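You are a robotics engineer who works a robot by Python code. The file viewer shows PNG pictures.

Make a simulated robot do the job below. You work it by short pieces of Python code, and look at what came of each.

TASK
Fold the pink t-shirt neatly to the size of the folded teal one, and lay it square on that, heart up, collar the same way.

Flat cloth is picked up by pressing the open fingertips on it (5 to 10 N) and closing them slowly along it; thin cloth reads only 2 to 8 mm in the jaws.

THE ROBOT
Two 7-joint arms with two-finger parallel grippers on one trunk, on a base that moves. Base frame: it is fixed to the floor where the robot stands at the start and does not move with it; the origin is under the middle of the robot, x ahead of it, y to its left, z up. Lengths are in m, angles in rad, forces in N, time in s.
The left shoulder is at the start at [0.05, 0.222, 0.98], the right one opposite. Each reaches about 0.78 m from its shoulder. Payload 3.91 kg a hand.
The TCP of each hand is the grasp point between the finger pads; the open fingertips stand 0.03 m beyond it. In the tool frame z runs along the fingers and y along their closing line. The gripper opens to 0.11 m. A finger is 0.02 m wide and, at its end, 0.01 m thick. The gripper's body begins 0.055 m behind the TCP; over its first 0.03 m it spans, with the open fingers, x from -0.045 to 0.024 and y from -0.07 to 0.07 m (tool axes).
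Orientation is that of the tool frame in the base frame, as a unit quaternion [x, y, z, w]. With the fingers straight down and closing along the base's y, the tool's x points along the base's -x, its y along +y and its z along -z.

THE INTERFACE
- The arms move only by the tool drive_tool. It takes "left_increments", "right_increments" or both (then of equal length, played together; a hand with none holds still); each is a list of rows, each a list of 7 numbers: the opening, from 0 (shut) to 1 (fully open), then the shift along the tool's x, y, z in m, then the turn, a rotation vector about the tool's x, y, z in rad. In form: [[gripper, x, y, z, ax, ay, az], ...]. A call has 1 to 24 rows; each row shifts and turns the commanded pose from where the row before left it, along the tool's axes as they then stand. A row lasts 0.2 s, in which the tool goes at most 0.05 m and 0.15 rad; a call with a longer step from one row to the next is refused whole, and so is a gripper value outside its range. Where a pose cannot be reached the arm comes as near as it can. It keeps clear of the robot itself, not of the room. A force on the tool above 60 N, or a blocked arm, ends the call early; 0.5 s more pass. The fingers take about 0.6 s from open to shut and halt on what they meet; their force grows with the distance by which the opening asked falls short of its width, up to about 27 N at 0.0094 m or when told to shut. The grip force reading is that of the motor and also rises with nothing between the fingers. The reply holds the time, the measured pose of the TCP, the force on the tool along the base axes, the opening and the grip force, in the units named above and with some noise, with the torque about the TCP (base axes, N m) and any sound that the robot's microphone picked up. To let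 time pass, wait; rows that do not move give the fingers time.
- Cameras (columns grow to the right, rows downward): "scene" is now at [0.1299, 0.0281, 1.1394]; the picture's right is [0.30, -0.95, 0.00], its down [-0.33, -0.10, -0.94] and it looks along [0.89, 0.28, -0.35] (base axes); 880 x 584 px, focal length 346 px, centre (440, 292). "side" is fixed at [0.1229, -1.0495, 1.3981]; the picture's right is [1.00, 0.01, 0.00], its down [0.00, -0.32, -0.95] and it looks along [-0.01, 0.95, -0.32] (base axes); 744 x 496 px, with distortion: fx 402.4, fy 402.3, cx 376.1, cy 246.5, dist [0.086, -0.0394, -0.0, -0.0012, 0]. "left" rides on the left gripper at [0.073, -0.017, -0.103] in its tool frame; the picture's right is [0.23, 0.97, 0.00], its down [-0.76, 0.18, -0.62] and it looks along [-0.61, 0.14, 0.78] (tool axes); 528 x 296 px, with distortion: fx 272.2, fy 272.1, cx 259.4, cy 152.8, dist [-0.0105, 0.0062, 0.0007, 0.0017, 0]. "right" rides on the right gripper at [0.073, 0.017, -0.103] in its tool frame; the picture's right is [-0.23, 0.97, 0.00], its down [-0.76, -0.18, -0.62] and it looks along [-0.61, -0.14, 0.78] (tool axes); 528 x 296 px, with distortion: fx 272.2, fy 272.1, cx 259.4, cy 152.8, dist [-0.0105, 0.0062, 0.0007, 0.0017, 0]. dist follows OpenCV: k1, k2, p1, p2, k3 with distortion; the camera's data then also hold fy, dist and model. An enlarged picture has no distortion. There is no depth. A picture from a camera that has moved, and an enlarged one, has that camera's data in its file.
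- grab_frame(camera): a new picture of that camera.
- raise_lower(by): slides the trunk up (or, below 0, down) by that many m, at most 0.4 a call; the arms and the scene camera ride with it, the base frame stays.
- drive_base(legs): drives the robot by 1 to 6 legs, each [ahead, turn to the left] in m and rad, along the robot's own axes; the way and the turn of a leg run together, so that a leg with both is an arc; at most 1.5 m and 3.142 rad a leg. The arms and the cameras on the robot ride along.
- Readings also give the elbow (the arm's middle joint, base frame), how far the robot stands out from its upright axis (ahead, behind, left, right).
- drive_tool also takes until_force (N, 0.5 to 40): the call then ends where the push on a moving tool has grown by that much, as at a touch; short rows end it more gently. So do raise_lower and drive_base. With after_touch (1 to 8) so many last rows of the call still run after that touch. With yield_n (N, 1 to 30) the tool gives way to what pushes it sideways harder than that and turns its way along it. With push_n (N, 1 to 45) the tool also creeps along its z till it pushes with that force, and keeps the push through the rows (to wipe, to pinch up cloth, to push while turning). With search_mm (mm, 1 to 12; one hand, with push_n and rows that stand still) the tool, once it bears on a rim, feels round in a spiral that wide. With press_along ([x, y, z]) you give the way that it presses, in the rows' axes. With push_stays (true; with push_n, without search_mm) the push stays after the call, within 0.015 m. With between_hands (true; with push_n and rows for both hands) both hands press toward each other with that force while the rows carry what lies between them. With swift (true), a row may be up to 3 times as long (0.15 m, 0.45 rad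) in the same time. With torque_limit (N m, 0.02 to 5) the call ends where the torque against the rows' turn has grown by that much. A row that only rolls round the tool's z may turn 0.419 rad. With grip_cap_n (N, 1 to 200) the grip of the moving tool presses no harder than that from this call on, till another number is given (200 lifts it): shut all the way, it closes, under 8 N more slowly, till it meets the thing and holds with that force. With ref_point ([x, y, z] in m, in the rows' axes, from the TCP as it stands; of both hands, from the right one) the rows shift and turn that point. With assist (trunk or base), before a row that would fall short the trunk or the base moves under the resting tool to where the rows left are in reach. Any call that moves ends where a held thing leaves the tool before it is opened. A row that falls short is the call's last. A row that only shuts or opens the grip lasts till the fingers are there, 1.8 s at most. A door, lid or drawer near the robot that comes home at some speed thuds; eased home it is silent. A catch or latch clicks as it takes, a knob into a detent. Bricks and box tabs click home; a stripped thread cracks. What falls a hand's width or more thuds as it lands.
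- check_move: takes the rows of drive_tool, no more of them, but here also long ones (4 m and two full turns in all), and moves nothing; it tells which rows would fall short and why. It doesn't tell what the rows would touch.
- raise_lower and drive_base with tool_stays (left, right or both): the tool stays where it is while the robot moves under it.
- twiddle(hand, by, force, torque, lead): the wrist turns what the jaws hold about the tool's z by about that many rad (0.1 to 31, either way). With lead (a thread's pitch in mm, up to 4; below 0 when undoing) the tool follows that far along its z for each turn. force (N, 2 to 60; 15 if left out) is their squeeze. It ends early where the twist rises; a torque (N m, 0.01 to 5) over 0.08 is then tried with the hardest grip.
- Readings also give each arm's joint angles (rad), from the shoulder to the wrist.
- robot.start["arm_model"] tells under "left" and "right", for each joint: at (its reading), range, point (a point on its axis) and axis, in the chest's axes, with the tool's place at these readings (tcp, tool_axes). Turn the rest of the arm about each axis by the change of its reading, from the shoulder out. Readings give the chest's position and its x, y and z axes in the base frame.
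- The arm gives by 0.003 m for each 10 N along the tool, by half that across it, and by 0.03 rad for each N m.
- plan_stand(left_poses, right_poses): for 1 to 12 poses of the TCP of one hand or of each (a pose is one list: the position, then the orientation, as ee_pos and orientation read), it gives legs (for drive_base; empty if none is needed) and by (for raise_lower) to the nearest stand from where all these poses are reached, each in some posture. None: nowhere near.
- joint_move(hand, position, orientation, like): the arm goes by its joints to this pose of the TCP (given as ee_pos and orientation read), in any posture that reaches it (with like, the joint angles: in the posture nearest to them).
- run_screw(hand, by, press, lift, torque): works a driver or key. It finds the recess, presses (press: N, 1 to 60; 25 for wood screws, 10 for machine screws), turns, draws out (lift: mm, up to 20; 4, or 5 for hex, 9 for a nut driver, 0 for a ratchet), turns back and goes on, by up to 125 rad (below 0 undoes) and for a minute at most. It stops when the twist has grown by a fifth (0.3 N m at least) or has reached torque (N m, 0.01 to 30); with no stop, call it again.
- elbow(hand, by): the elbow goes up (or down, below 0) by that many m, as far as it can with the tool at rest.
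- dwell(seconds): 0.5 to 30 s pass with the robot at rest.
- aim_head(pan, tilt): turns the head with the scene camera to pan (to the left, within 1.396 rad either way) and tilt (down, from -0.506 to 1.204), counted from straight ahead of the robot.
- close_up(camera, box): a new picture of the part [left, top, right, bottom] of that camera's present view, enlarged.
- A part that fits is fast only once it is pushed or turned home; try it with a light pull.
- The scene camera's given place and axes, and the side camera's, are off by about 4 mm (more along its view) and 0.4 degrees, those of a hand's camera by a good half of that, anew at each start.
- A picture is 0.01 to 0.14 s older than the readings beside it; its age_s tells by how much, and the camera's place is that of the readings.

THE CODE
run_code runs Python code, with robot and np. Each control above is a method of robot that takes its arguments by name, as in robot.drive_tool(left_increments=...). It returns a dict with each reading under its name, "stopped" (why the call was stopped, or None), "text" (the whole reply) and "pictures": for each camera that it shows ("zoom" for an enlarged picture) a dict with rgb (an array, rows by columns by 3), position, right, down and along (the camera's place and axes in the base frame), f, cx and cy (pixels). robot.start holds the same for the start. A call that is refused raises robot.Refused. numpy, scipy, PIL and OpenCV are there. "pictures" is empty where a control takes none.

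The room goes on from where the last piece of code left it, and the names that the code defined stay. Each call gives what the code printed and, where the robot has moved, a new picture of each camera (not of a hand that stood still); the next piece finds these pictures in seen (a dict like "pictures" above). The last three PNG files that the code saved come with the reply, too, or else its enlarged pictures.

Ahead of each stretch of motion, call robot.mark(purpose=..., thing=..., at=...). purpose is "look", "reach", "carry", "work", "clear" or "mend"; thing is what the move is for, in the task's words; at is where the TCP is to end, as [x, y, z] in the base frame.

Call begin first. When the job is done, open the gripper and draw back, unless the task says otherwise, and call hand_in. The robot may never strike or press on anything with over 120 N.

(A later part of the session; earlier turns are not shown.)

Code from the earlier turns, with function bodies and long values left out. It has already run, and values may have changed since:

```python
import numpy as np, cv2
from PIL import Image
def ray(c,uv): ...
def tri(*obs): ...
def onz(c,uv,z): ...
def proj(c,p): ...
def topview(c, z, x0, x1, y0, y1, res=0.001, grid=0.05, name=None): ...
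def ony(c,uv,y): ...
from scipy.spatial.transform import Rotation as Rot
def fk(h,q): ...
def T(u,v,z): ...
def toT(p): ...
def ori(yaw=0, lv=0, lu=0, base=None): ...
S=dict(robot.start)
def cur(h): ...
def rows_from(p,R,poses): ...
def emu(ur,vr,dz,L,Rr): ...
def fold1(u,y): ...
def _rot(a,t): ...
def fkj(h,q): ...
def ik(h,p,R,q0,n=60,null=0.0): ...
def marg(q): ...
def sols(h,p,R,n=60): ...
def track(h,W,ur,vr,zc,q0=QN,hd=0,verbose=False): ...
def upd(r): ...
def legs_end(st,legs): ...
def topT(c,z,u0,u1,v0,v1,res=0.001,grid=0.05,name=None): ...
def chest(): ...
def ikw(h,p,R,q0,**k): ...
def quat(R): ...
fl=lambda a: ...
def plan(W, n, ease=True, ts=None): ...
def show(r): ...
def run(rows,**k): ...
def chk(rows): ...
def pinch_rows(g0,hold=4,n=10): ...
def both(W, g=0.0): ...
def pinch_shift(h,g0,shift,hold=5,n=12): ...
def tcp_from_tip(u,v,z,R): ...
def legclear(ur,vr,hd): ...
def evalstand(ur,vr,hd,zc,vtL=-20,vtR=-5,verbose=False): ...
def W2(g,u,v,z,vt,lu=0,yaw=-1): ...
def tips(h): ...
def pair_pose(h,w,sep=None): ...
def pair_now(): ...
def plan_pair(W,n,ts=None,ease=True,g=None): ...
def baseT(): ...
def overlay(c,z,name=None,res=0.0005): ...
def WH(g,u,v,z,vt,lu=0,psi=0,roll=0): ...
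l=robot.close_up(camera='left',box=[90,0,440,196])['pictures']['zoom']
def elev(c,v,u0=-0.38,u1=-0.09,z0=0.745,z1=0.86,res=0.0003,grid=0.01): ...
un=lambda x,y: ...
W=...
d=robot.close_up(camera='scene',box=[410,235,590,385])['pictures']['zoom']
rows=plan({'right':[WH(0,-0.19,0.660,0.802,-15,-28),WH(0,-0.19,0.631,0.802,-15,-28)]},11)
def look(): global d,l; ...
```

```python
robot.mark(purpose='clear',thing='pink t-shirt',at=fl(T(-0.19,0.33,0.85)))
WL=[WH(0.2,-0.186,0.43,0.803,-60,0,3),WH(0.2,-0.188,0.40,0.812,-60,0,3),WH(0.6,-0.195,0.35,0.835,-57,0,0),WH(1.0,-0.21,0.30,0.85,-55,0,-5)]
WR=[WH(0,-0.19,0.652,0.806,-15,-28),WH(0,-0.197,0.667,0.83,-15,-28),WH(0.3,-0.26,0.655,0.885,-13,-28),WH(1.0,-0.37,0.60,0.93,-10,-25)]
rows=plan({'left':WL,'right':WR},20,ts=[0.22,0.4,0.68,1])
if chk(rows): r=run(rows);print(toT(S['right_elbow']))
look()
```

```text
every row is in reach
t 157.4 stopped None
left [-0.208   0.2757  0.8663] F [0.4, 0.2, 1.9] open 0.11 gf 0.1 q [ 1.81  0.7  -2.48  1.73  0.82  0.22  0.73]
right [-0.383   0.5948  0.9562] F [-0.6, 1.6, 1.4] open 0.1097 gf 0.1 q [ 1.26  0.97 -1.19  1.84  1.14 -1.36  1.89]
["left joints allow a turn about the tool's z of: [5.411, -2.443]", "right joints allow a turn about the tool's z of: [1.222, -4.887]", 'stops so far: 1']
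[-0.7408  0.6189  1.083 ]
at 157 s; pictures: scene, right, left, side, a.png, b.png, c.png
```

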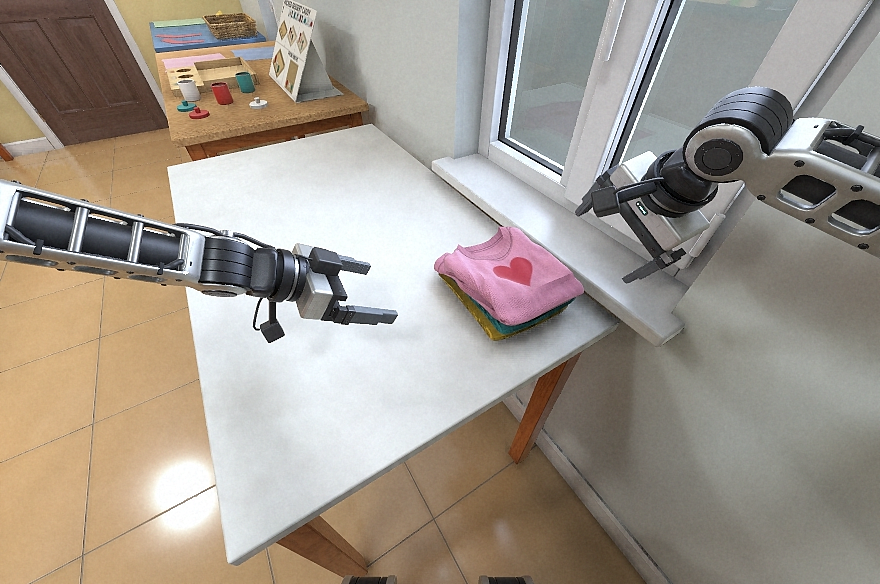

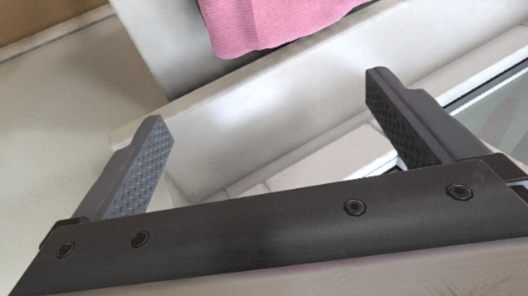

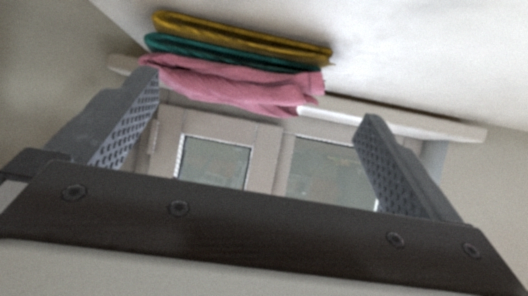

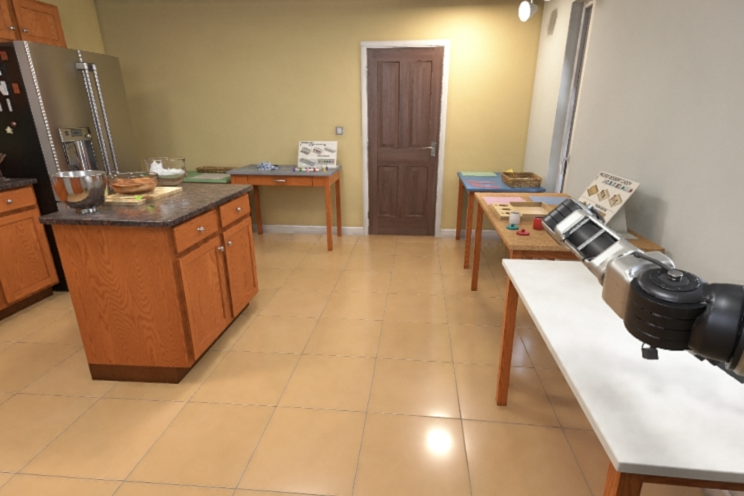

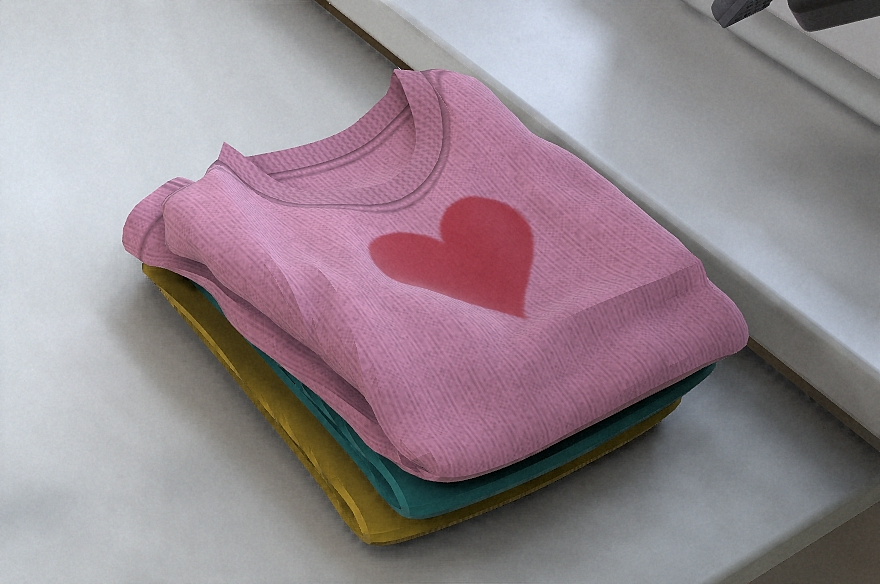

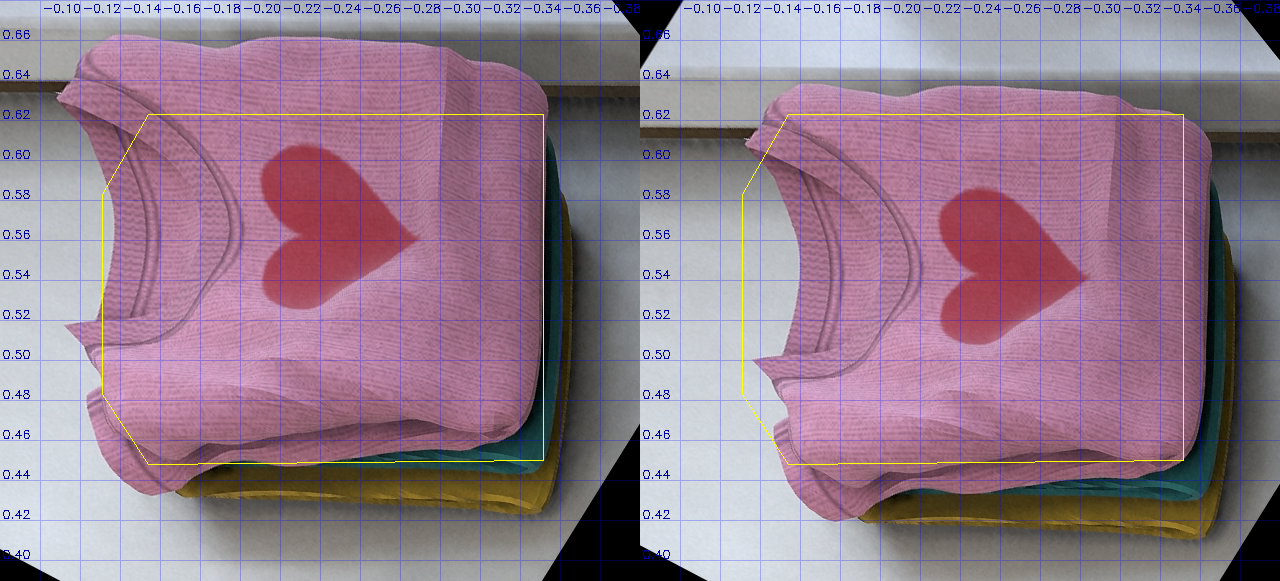

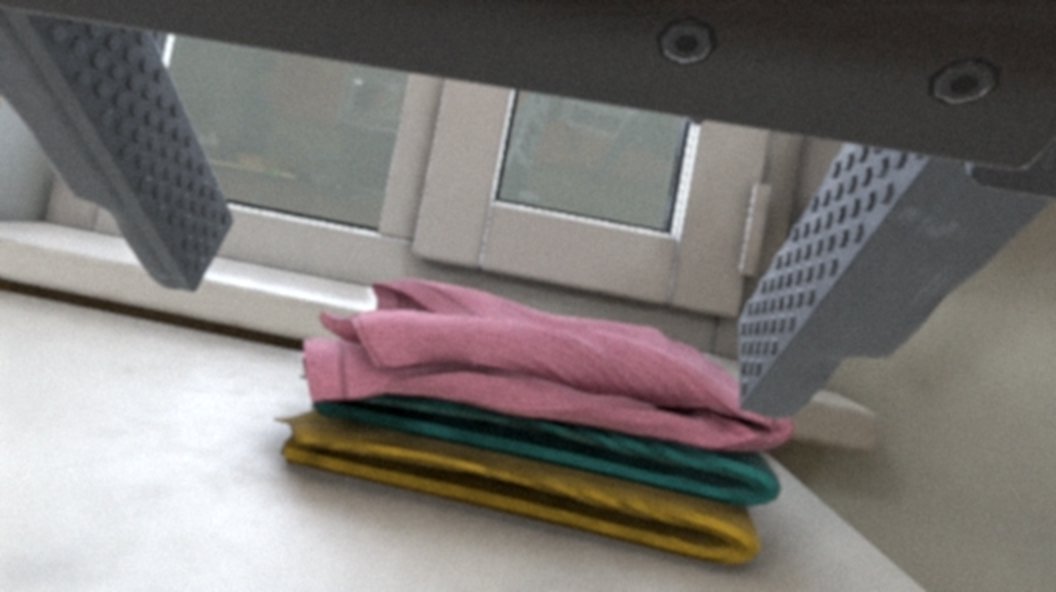

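```python
Rr=robot.close_up(camera='right',box=[170,0,410,135])['pictures']['zoom']
Image.fromarray(Rr['rgb']).save('a.png')
def edge_rays(c,z_list,u_list,side):
    out=[]
    for z in z_list:
        im=topT(c,z,-0.40,-0.08,0.39,0.70,0.0005,None).astype(int)
        m=(im[...,0]>im[...,1]+22)&(im[...,2]>im[...,1]+4)
        row=[]
        for u in u_list:
            col=np.where(m[:,int((-0.08-u)/0.0005)])[0]
            row.append(np.nan if len(col)==0 else 0.70-0.0005*(col.min() if side=='far' else col.max()))
        out.append(row)
    return np.array(out)
zs=[0.80,0.81,0.82,0.83];us=[-0.16,-0.2,-0.24,-0.28,-0.32,-0.34]
print('far, scene');print(edge_rays(d,zs,us,'far'))
print('far, right');print(edge_rays(seen['right'],zs,us,'far'))
print('near, scene');print(edge_rays(d,[0.785,0.795],[-0.15]+us,'near'))
H,Wd=l['rgb'].shape[:2];un=lambda x,y:(Wd-1-x/2,H-1-y/2)
for k,(s1,s2) in {'collar N':((224,142),(321,315)),'collar F':((394,69),(374,285)),'hem top':((180,177),(305,341)),'hem outer':((123,240),(310,392)),'nose N':((440,480),(775,432)),'teal nose N':((412,515),(772,490)),'yellow nose N':((375,542),(752,552))}.items():
    p,e=tri((d,s1),(l,un(*s2)));print(k,toT(p),np.round(e,4))
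Image.fromarray(np.vstack([elev(l,0.45),elev(l,0.61)])).save('b.png')
```

```text
far, scene
[[0.656  0.6515 0.656  0.6535 0.6445 0.6405]
 [0.6465 0.64   0.6455 0.643  0.6365 0.6325]
 [0.635  0.631  0.635  0.633  0.6295 0.623 ]
 [0.6185 0.622  0.6235 0.623  0.62   0.613 ]]
far, right
[[   nan 0.642  0.6485 0.6455 0.637  0.6355]
 [   nan 0.636  0.6425 0.64   0.6335 0.6305]
 [   nan 0.6315 0.6365 0.6345 0.6285 0.625 ]
 [   nan    nan 0.6295 0.6295 0.624  0.6195]]
near, scene
[[0.439  0.442  0.456  0.4565 0.4615 0.4655 0.4845]
 [0.4345 0.4335 0.4505 0.449  0.455  0.458  0.467 ]]
collar N [-0.1288  0.5074  0.8064] [0.0031 0.0031]
collar F [-0.1347  0.6085  0.8151] [0.0036 0.0036]
hem top [-0.1305  0.4804  0.7975] [0.0026 0.0026]
hem outer [-0.1468  0.4378  0.7876] [0.0034 0.0034]
nose N [-0.3434  0.4652  0.8009] [0.0006 0.0006]
teal nose N [-0.3414  0.4561  0.7802] [0.0006 0.0006]
yellow nose N [-0.3332  0.4465  0.758 ] [0.0013 0.0013]
at 157 s; pictures: a.png, b.png
```

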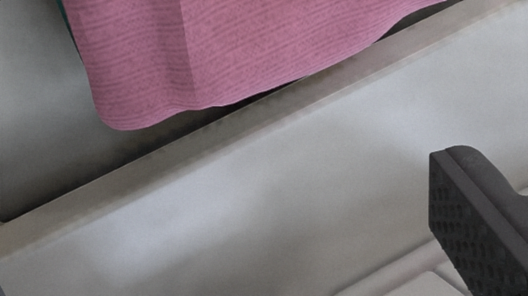

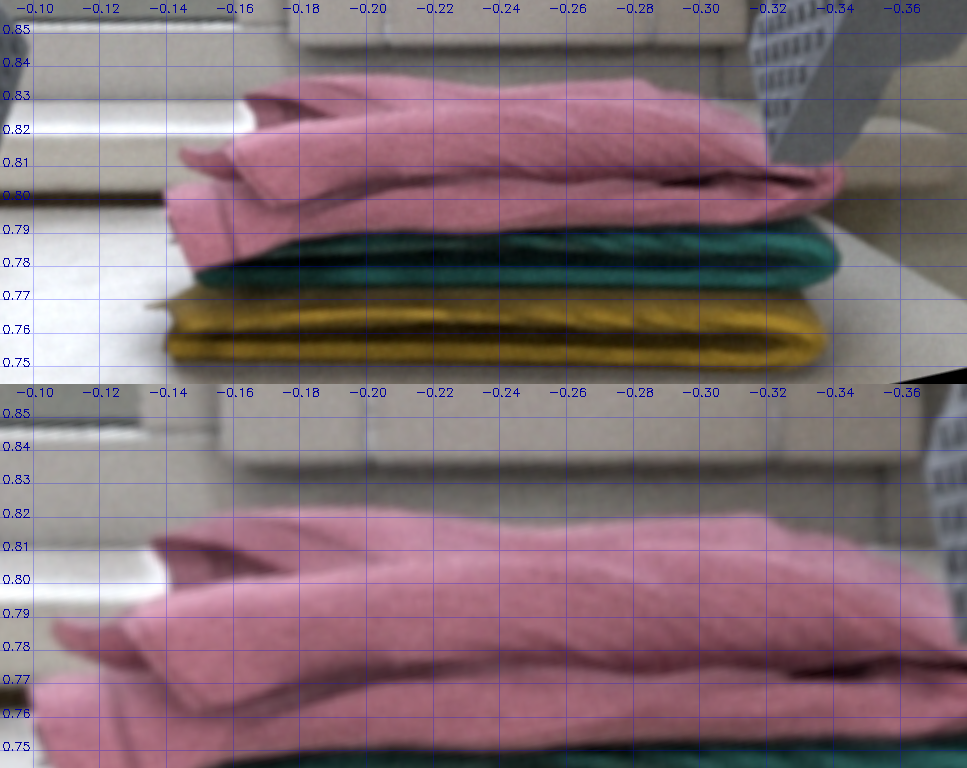

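```python
def blade(u,v,z,vt=-70,psi=5):
    R=Rot.from_euler('z',psi,degrees=True).as_matrix()@ori(-90,vt,0);dn=R[:,1]*(1 if R[2,1]<0 else -1)
    return (1.0,T(u,v,z)-0.06*dn-0.03*R[:,2],R)
W=[blade(-0.156,0.395,0.797),blade(-0.153,0.42,0.795),blade(-0.153,0.472,0.796)]
if chk({'left_increments':rows_from(*cur('left'),W)}):
    robot.mark(purpose='mend',thing='hem corner of the pink t-shirt',at=fl(W[-1][1]))
    rows=plan({'left':W[:2]},17,ts=[0.85,1])
    if chk(rows): r=run(rows)
look()
```

```text
every row is in reach
every row is in reach
t 161.2 stopped None
left [-0.1543  0.4132  0.8623] F [1.7, 0.1, 1.5] open 0.11 gf 0.2 q [ 1.25  0.48 -1.74  1.2   0.07  0.15 -0.3 ]
right [-0.3825  0.5951  0.9559] F [-0.5, 1.9, 1.3] open 0.1097 gf 0.1 q [ 1.26  0.97 -1.19  1.84  1.14 -1.36  1.89]
["left joints allow a turn about the tool's z of: [3.665, -4.189]", 'stops so far: 1']
at 161 s; pictures: scene, left, side, a.png, b.png, c.png
```

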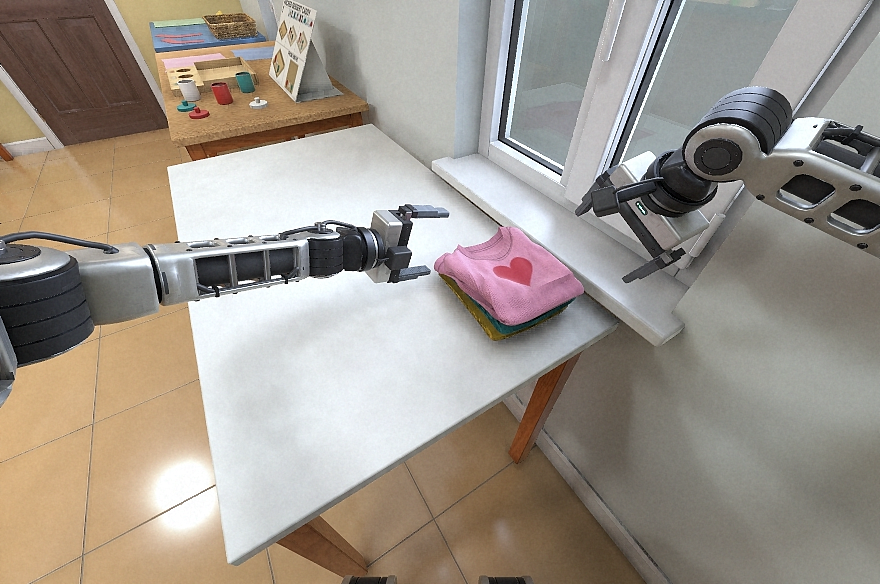

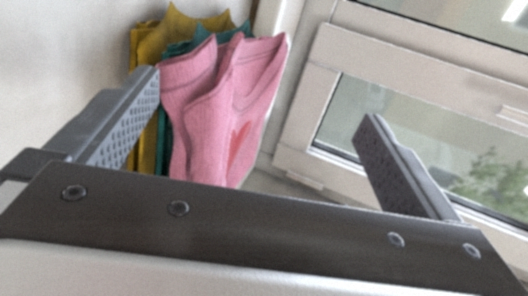

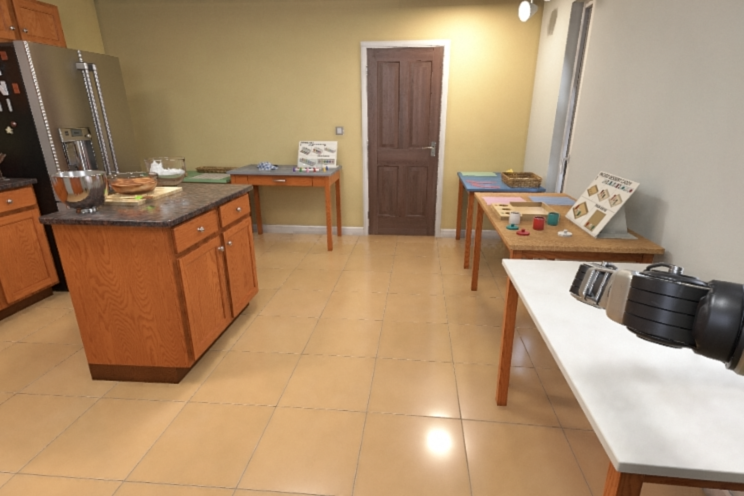

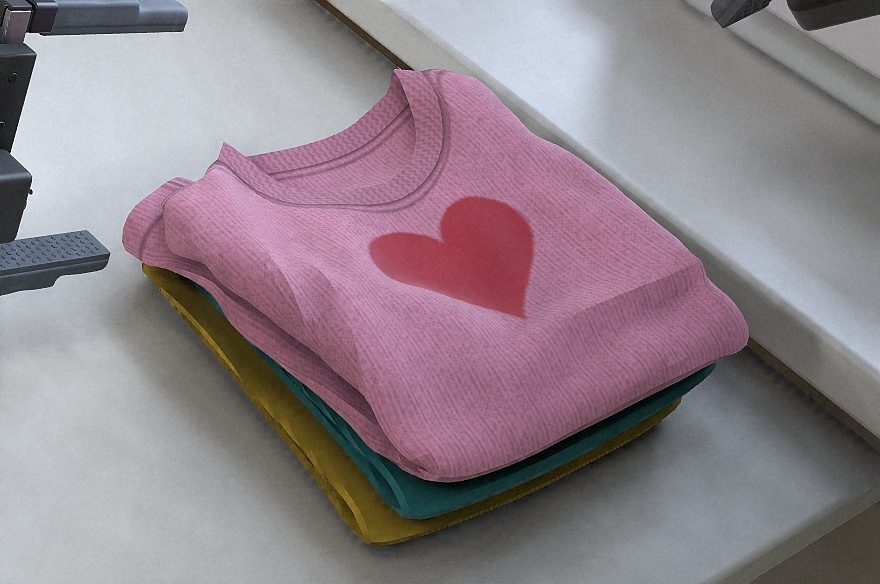

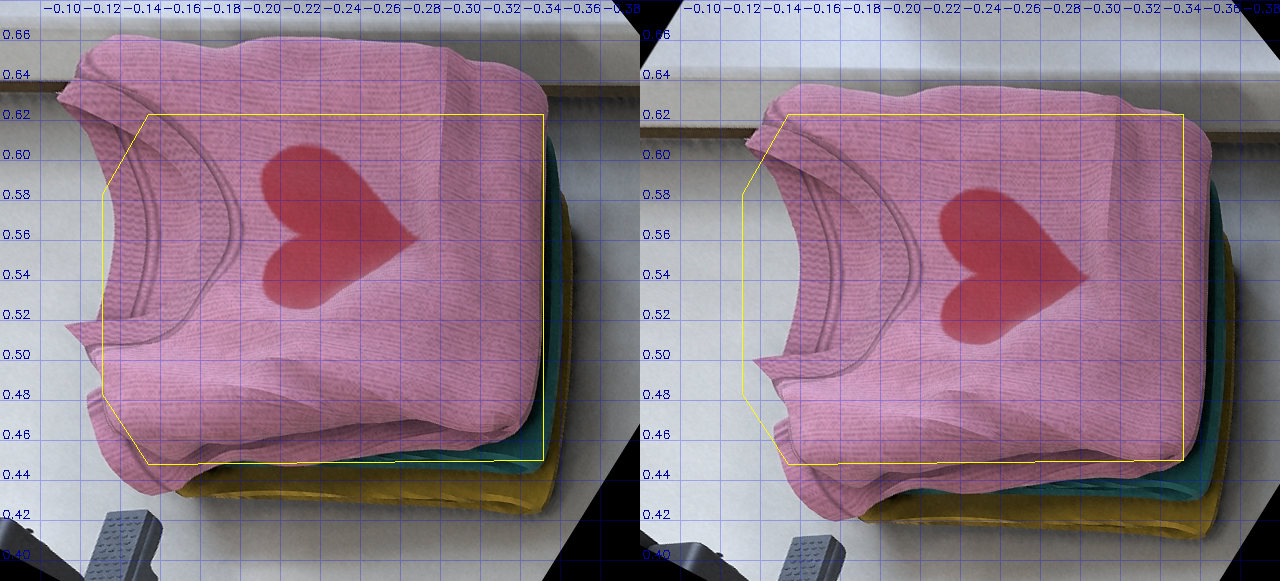

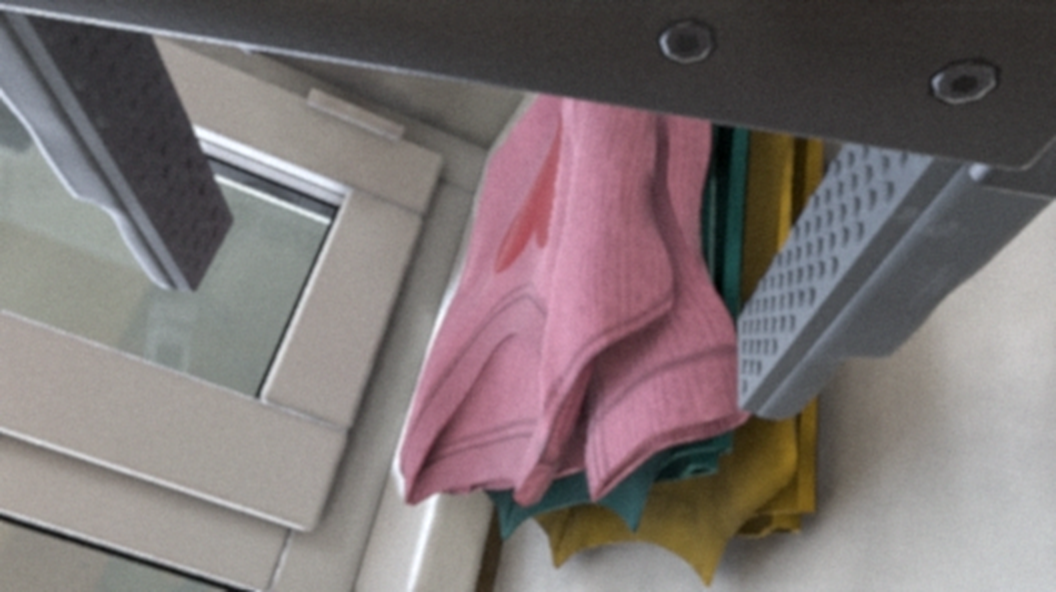

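```python
rows=plan({'left':[blade(-0.154,0.447,0.794),blade(-0.154,0.473,0.7965)]},11)
r=run(rows)
look()
```

```text
t 164.0 stopped None
left [-0.1544  0.4645  0.8636] F [0.2, 0.4, 1.6] open 0.11 gf 0.0 q [ 1.26  0.29 -1.75  0.98  0.08  0.18 -0.26]
right [-0.3825  0.595   0.9559] F [-0.5, 1.8, 1.3] open 0.1097 gf 0.0 q [ 1.26  0.97 -1.19  1.84  1.14 -1.36  1.89]
["left joints allow a turn about the tool's z of: [3.665, -4.014]", 'stops so far: 1']
at 164 s; pictures: scene, left, side, a.png, b.png, c.png
```

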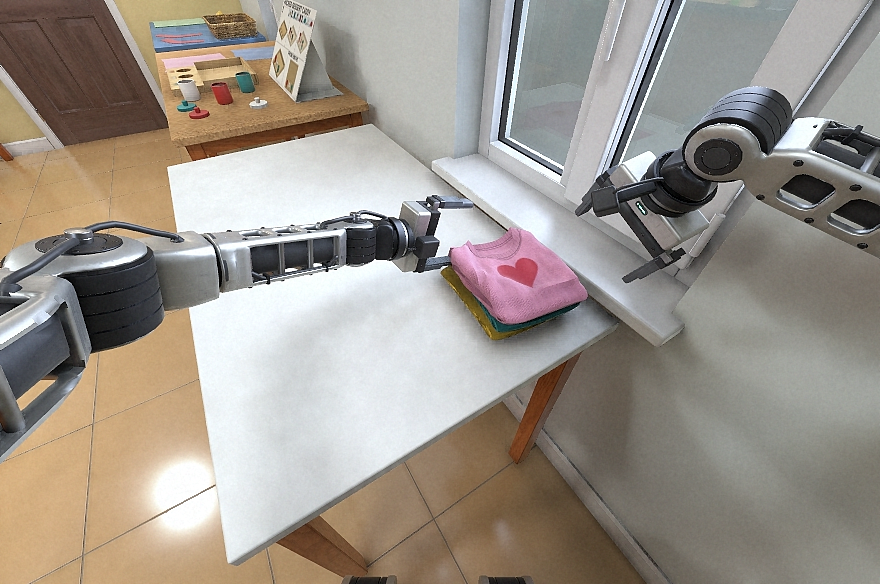

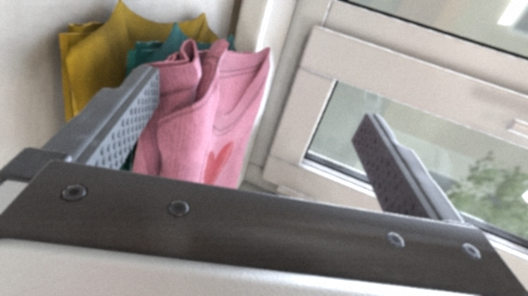

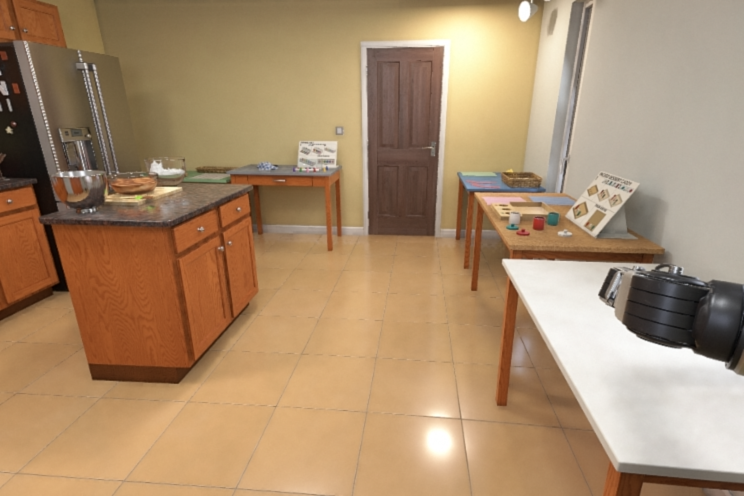

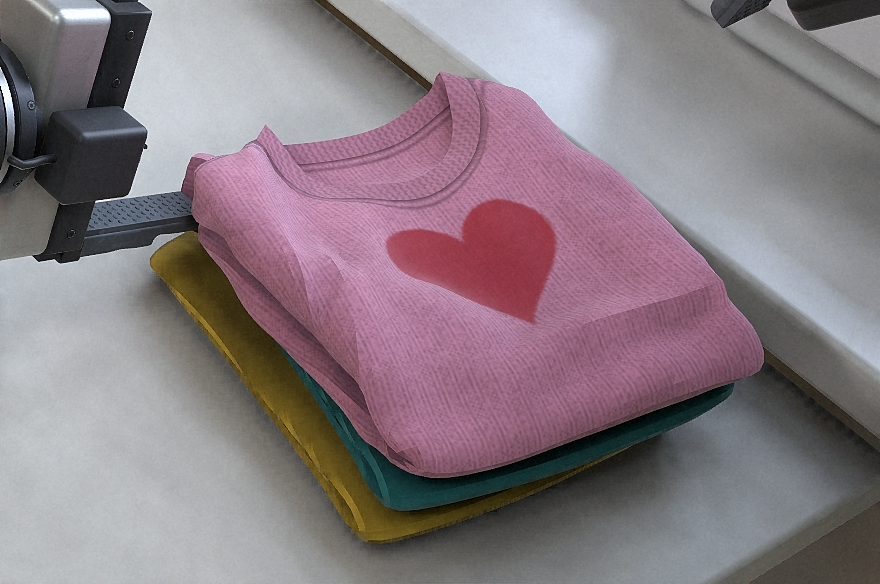

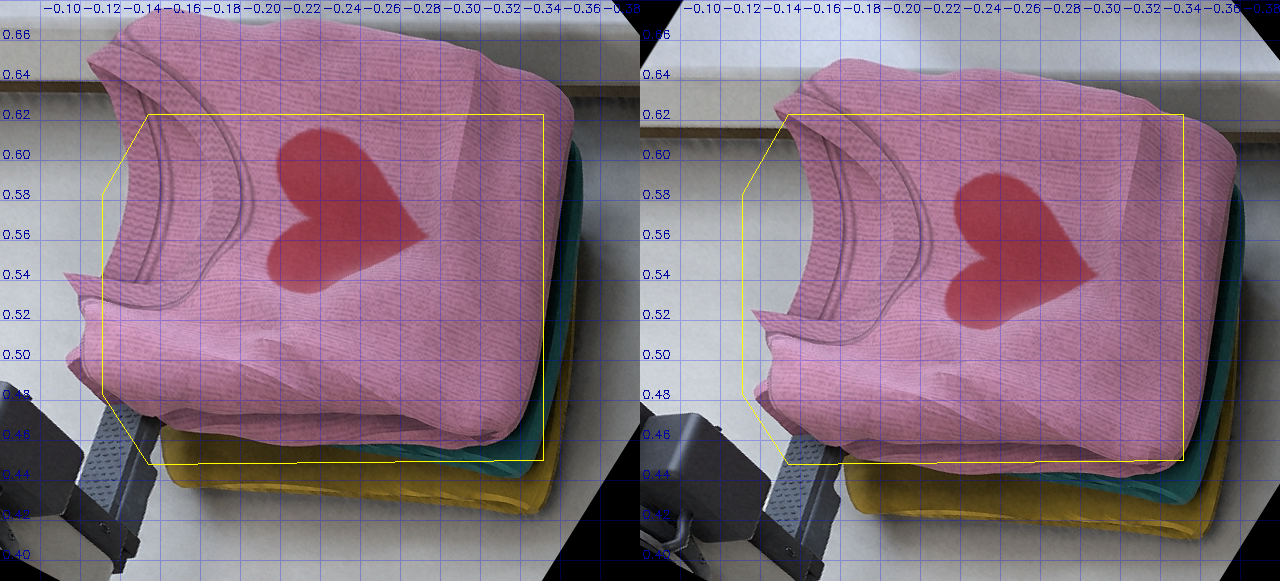

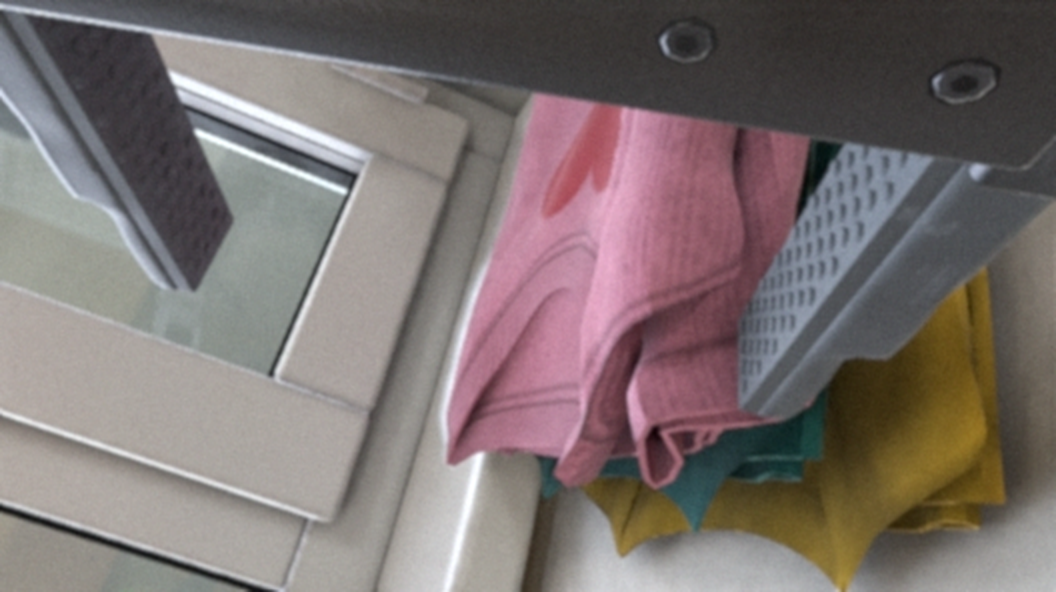

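```python
robot.mark(purpose='clear',thing='pink t-shirt',at=fl(blade(-0.16,0.37,0.82)[1]))
rows=plan({'left':[blade(-0.153,0.45,0.801),blade(-0.155,0.41,0.808),blade(-0.16,0.37,0.82)]},12,ts=[0.4,0.7,1])
r=run(rows)
look()
Image.fromarray(np.hstack([overlay(d,0.76),overlay(d,0.782),overlay(d,0.815)])).save('b.png')
```

```text
t 166.6 stopped None
left [-0.1608  0.3628  0.8864] F [1.2, 0.3, 2.5] open 0.11 gf 0.1 q [ 1.28  0.68 -1.74  1.45  0.05  0.1  -0.28]
right [-0.3826  0.595   0.956 ] F [-0.5, 1.8, 1.2] open 0.1097 gf 0.0 q [ 1.26  0.97 -1.19  1.84  1.14 -1.36  1.89]
["left joints allow a turn about the tool's z of: [3.84, -4.363]", 'stops so far: 1']
at 167 s; pictures: scene, left, side, a.png, c.png, b.png
```

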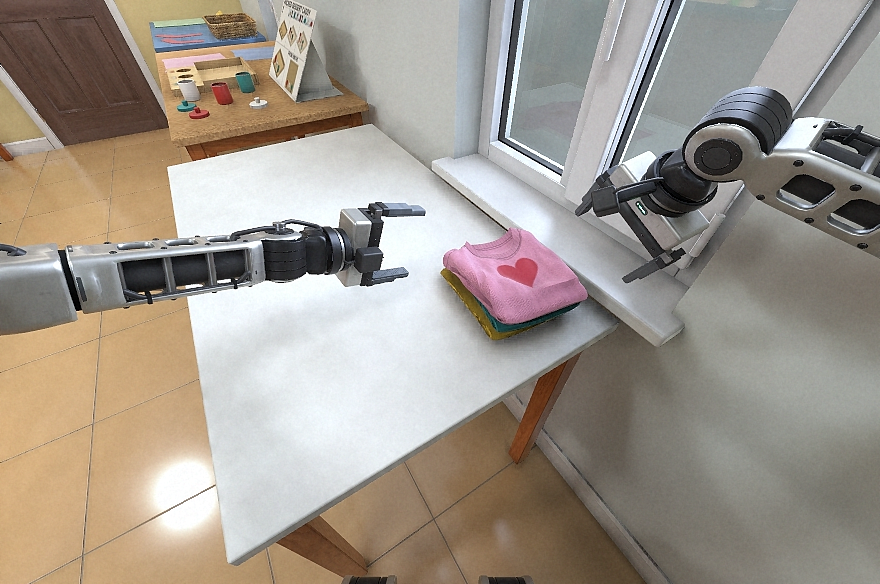

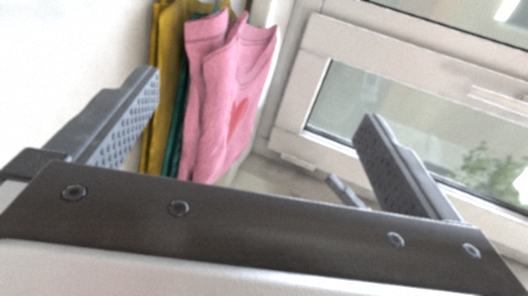

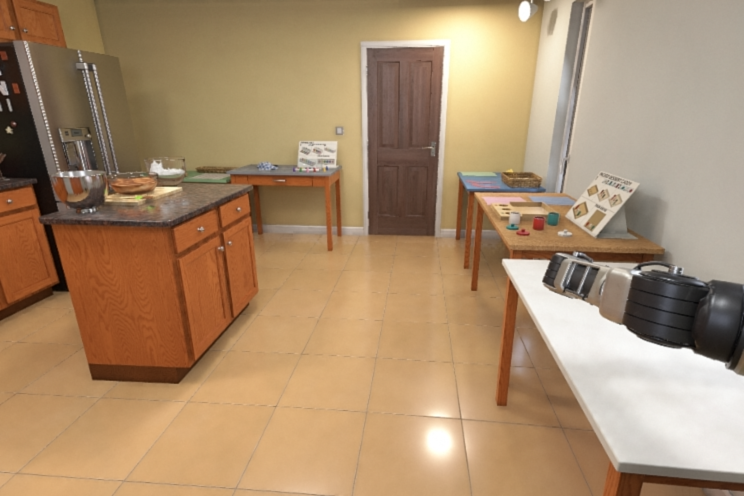

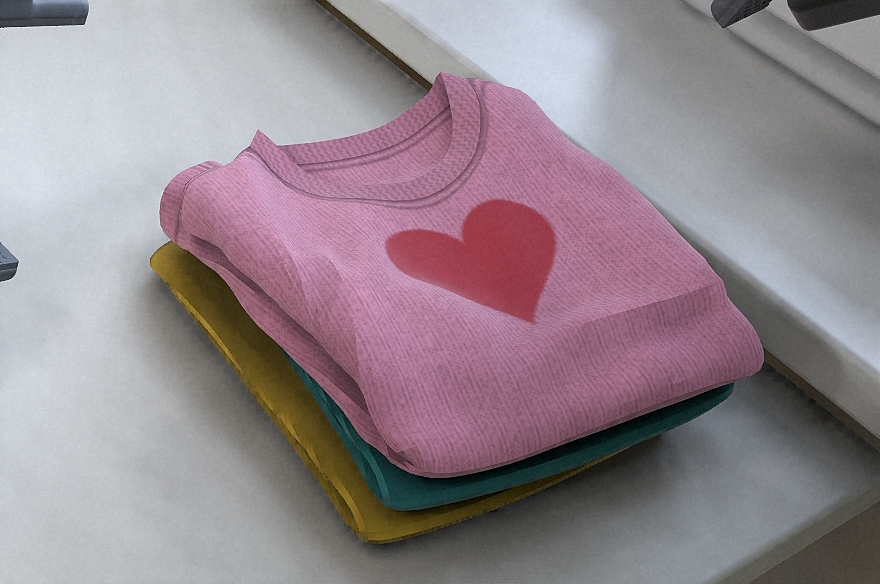

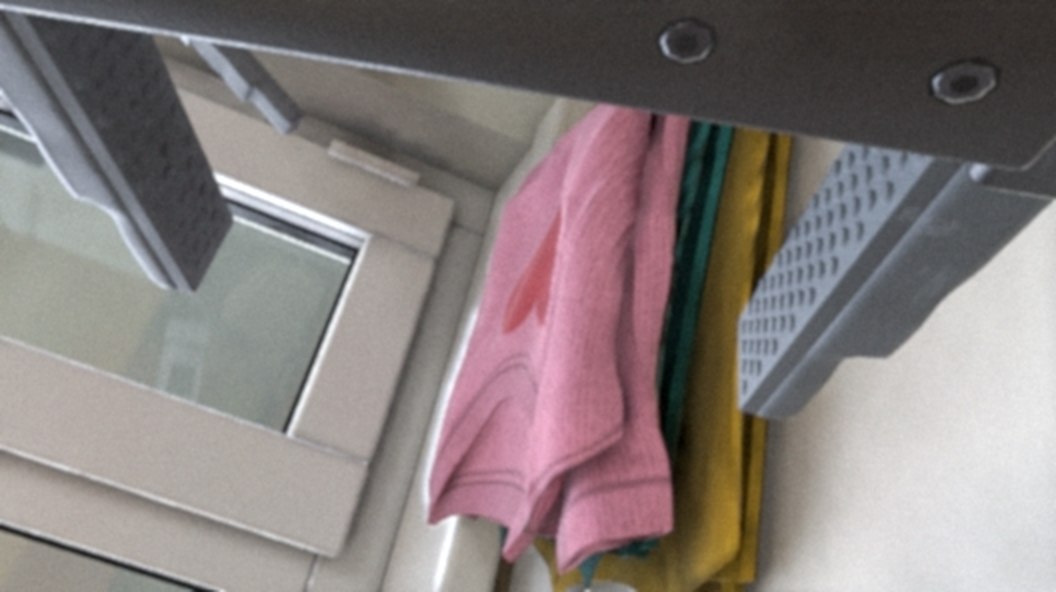

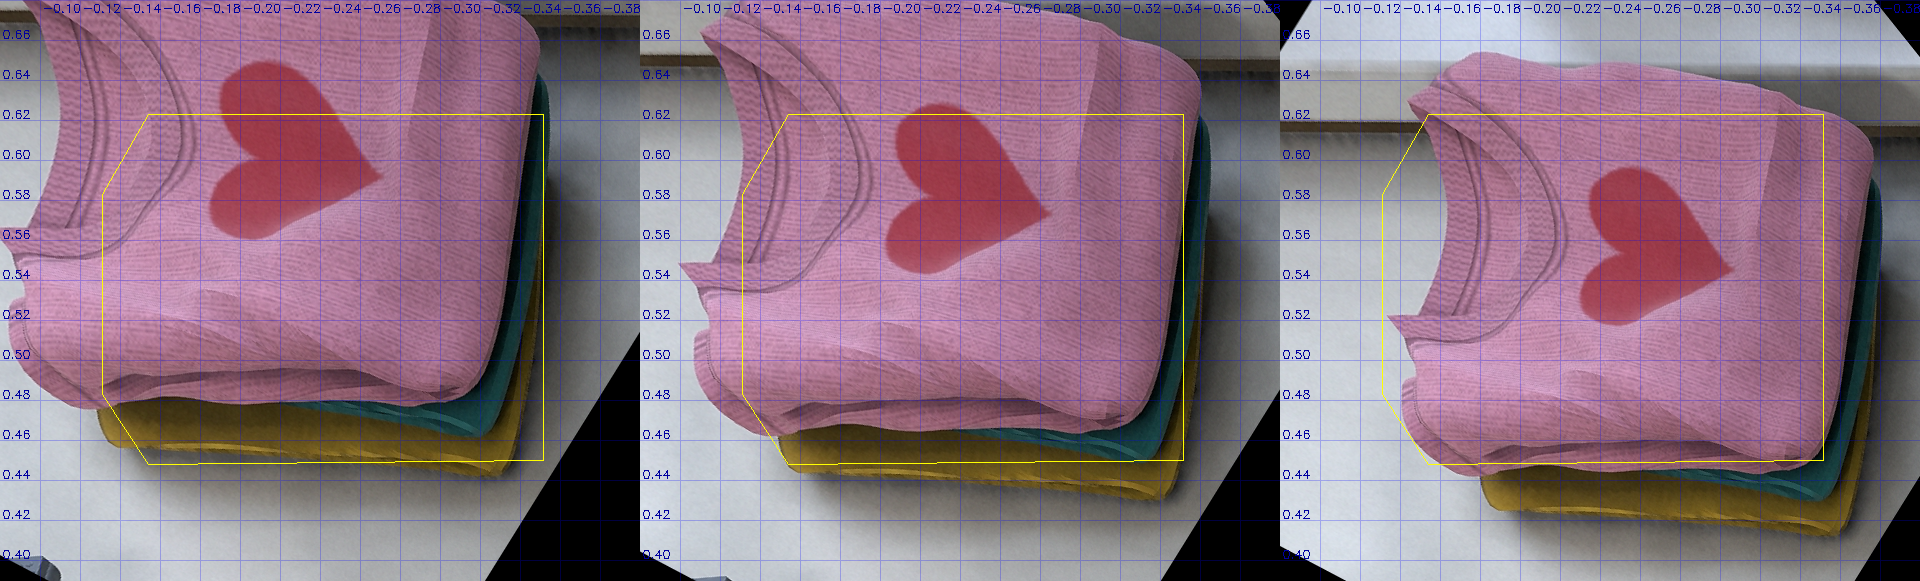

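```python
robot.mark(purpose='mend',thing='pink and teal t-shirts',at=fl(T(-0.209,0.615,0.829)))
rows=plan({'right':[WH(0.35,-0.27,0.66,0.885,-13,-28),WH(0,-0.20,0.677,0.845,-15,-28),WH(0,-0.195,0.676,0.812,-15,-28)]},16)
if chk(rows):
    r=run(rows)
    rows=plan({'right':[WH(0,-0.195,0.664,0.802,-15,-28),WH(0,-0.193,0.625,0.802,-15,-28)]},13)
    r=run(rows);print(tips('right'))
look()
Image.fromarray(np.hstack([overlay(d,0.76),overlay(d,0.782),overlay(d,0.815)])).save('b.png')
```

```text
every row is in reach
t 170.3 stopped None
left [-0.1608  0.363   0.8863] F [1.4, 0.8, 3.1] open 0.11 gf 0.0 q [ 1.29  0.68 -1.74  1.45  0.05  0.1  -0.28]
right [-0.2081  0.6675  0.8373] F [-0.5, 3.0, 0.9] open 0.0 gf 21.0 q [ 1.24  0.27 -1.23  0.59  1.04 -0.91  1.43]
["right joints allow a turn about the tool's z of: [1.571, -4.363]", 'stops so far: 1']
t 173.2 stopped None
left [-0.1609  0.3629  0.8863] F [1.6, 0.9, 3.0] open 0.11 gf 0.2 q [ 1.28  0.68 -1.74  1.45  0.05  0.1  -0.28]
right [-0.2066  0.6171  0.8281] F [3.0, 1.0, 2.7] open 0.0 gf 21.2 q [ 1.19  0.31 -1.28  0.84  0.9  -0.97  1.68]
["right joints allow a turn about the tool's z of: [1.396, -4.712]", 'stops so far: 1']
[-0.193   0.625   0.8025]
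at 174 s; pictures: scene, right, side, a.png, c.png, b.png
```

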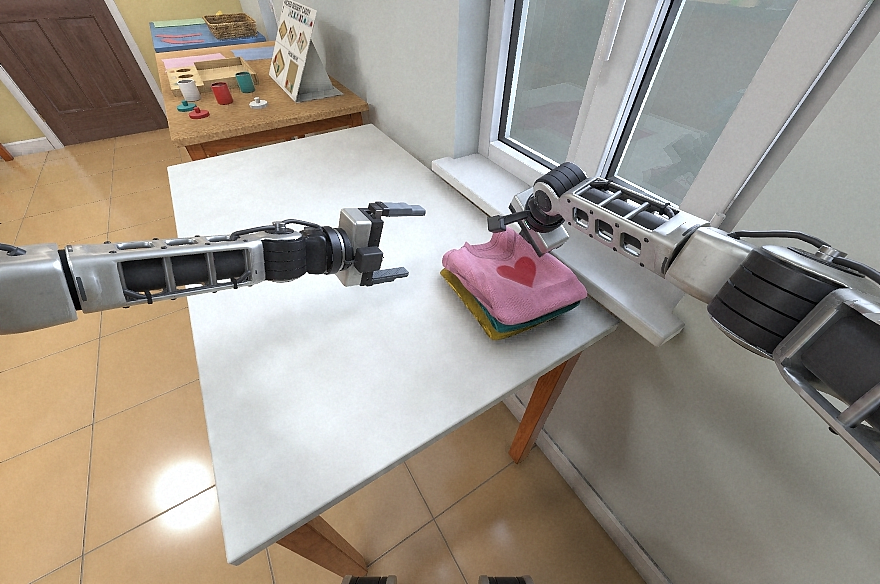

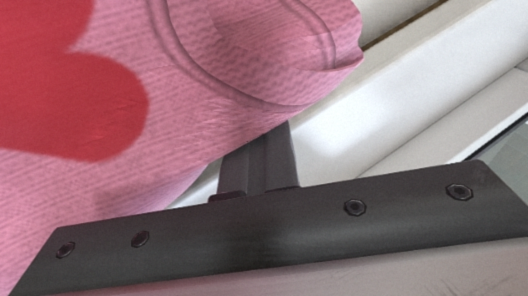

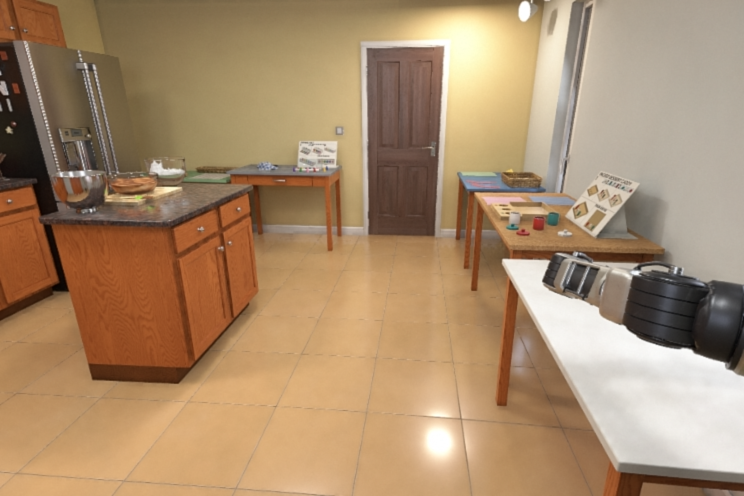

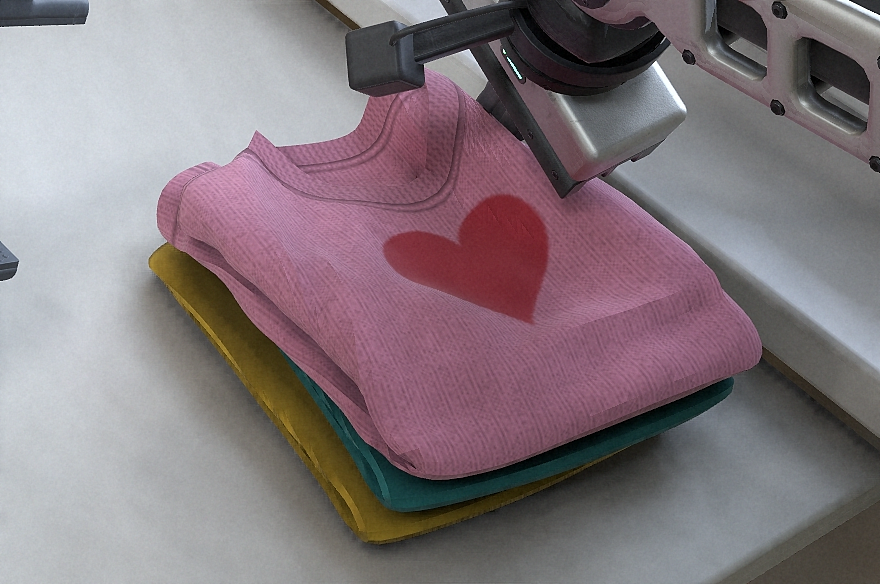

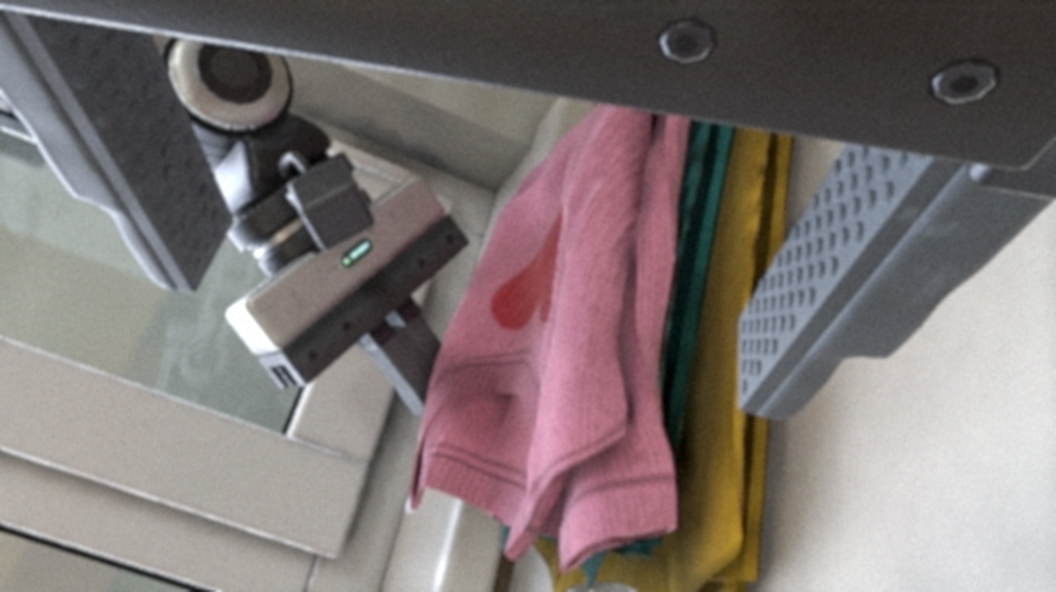

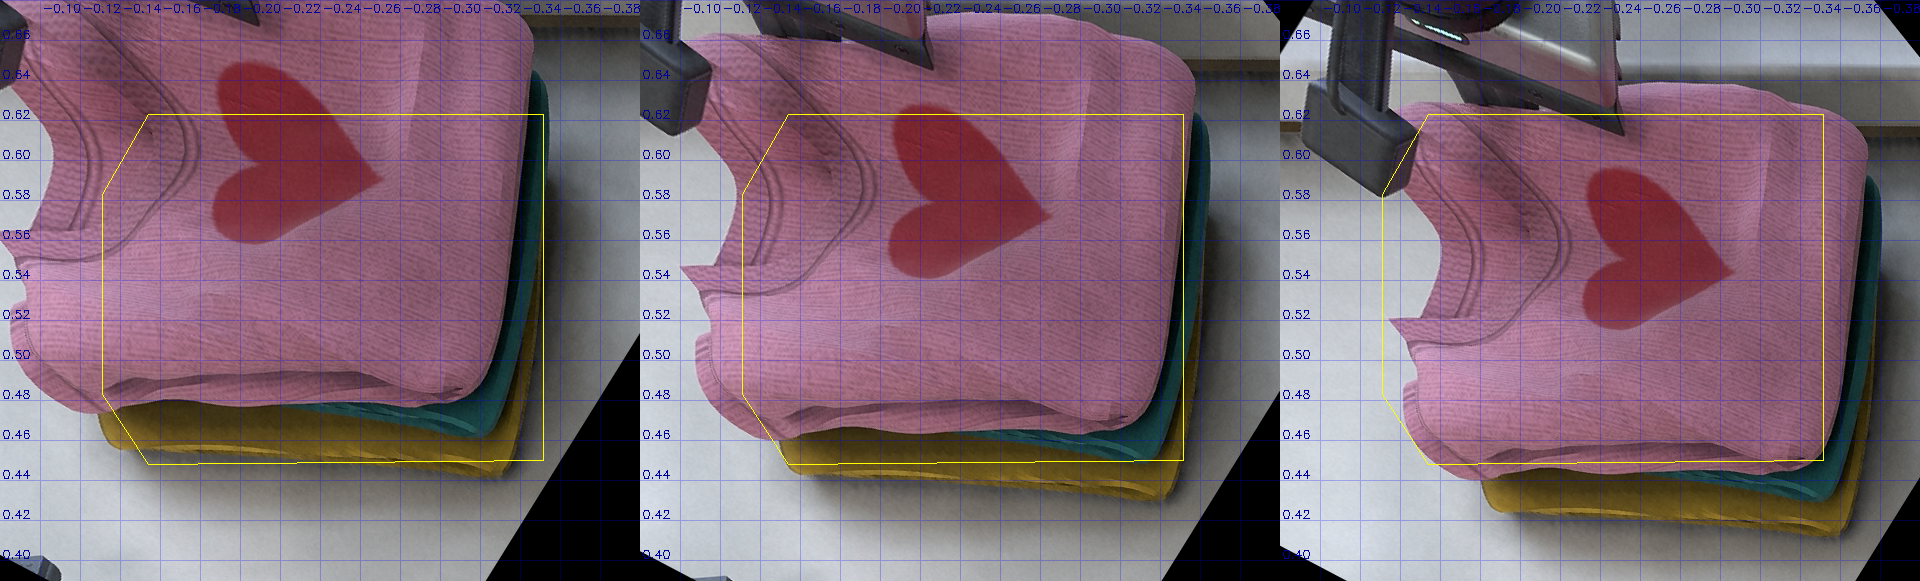

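```python
p,R=cur('right');dn=[[0.0]+fl(R.T@np.array([0,0,-0.0015]))+[0,0,0]]*7
r=run({'right_increments':dn},until_force=5);print(tips('right'))
r=upd(robot.dwell(seconds=0.5));print(r['right_wrist_force'])
```

```text
t 176.6 stopped stopped in row 4 (right hand): the force on the tool changed by as much as was asked; the commanded pose now lies on the row's line, as far along as the tool got
left [-0.161   0.3628  0.8863] F [1.3, 0.0, 3.1] open 0.11 gf 0.1 q [ 1.28  0.68 -1.74  1.45  0.05  0.1  -0.28]
right [-0.2066  0.6171  0.8279] F [1.9, 1.4, 3.3] open 0.0 gf 20.7 q [ 1.19  0.31 -1.27  0.84  0.9  -0.97  1.67]
["right joints allow a turn about the tool's z of: [1.396, -4.712]", 'stops so far: 1', "stopped in row 4 (right hand): the force on the tool changed by as much as was asked; the commanded pose now lies on the row's line, as far along as the tool got"]
[-0.1929  0.625   0.8023]
[2.1, 1.5, 3.0]
at 177 s; pictures: scene, side
```

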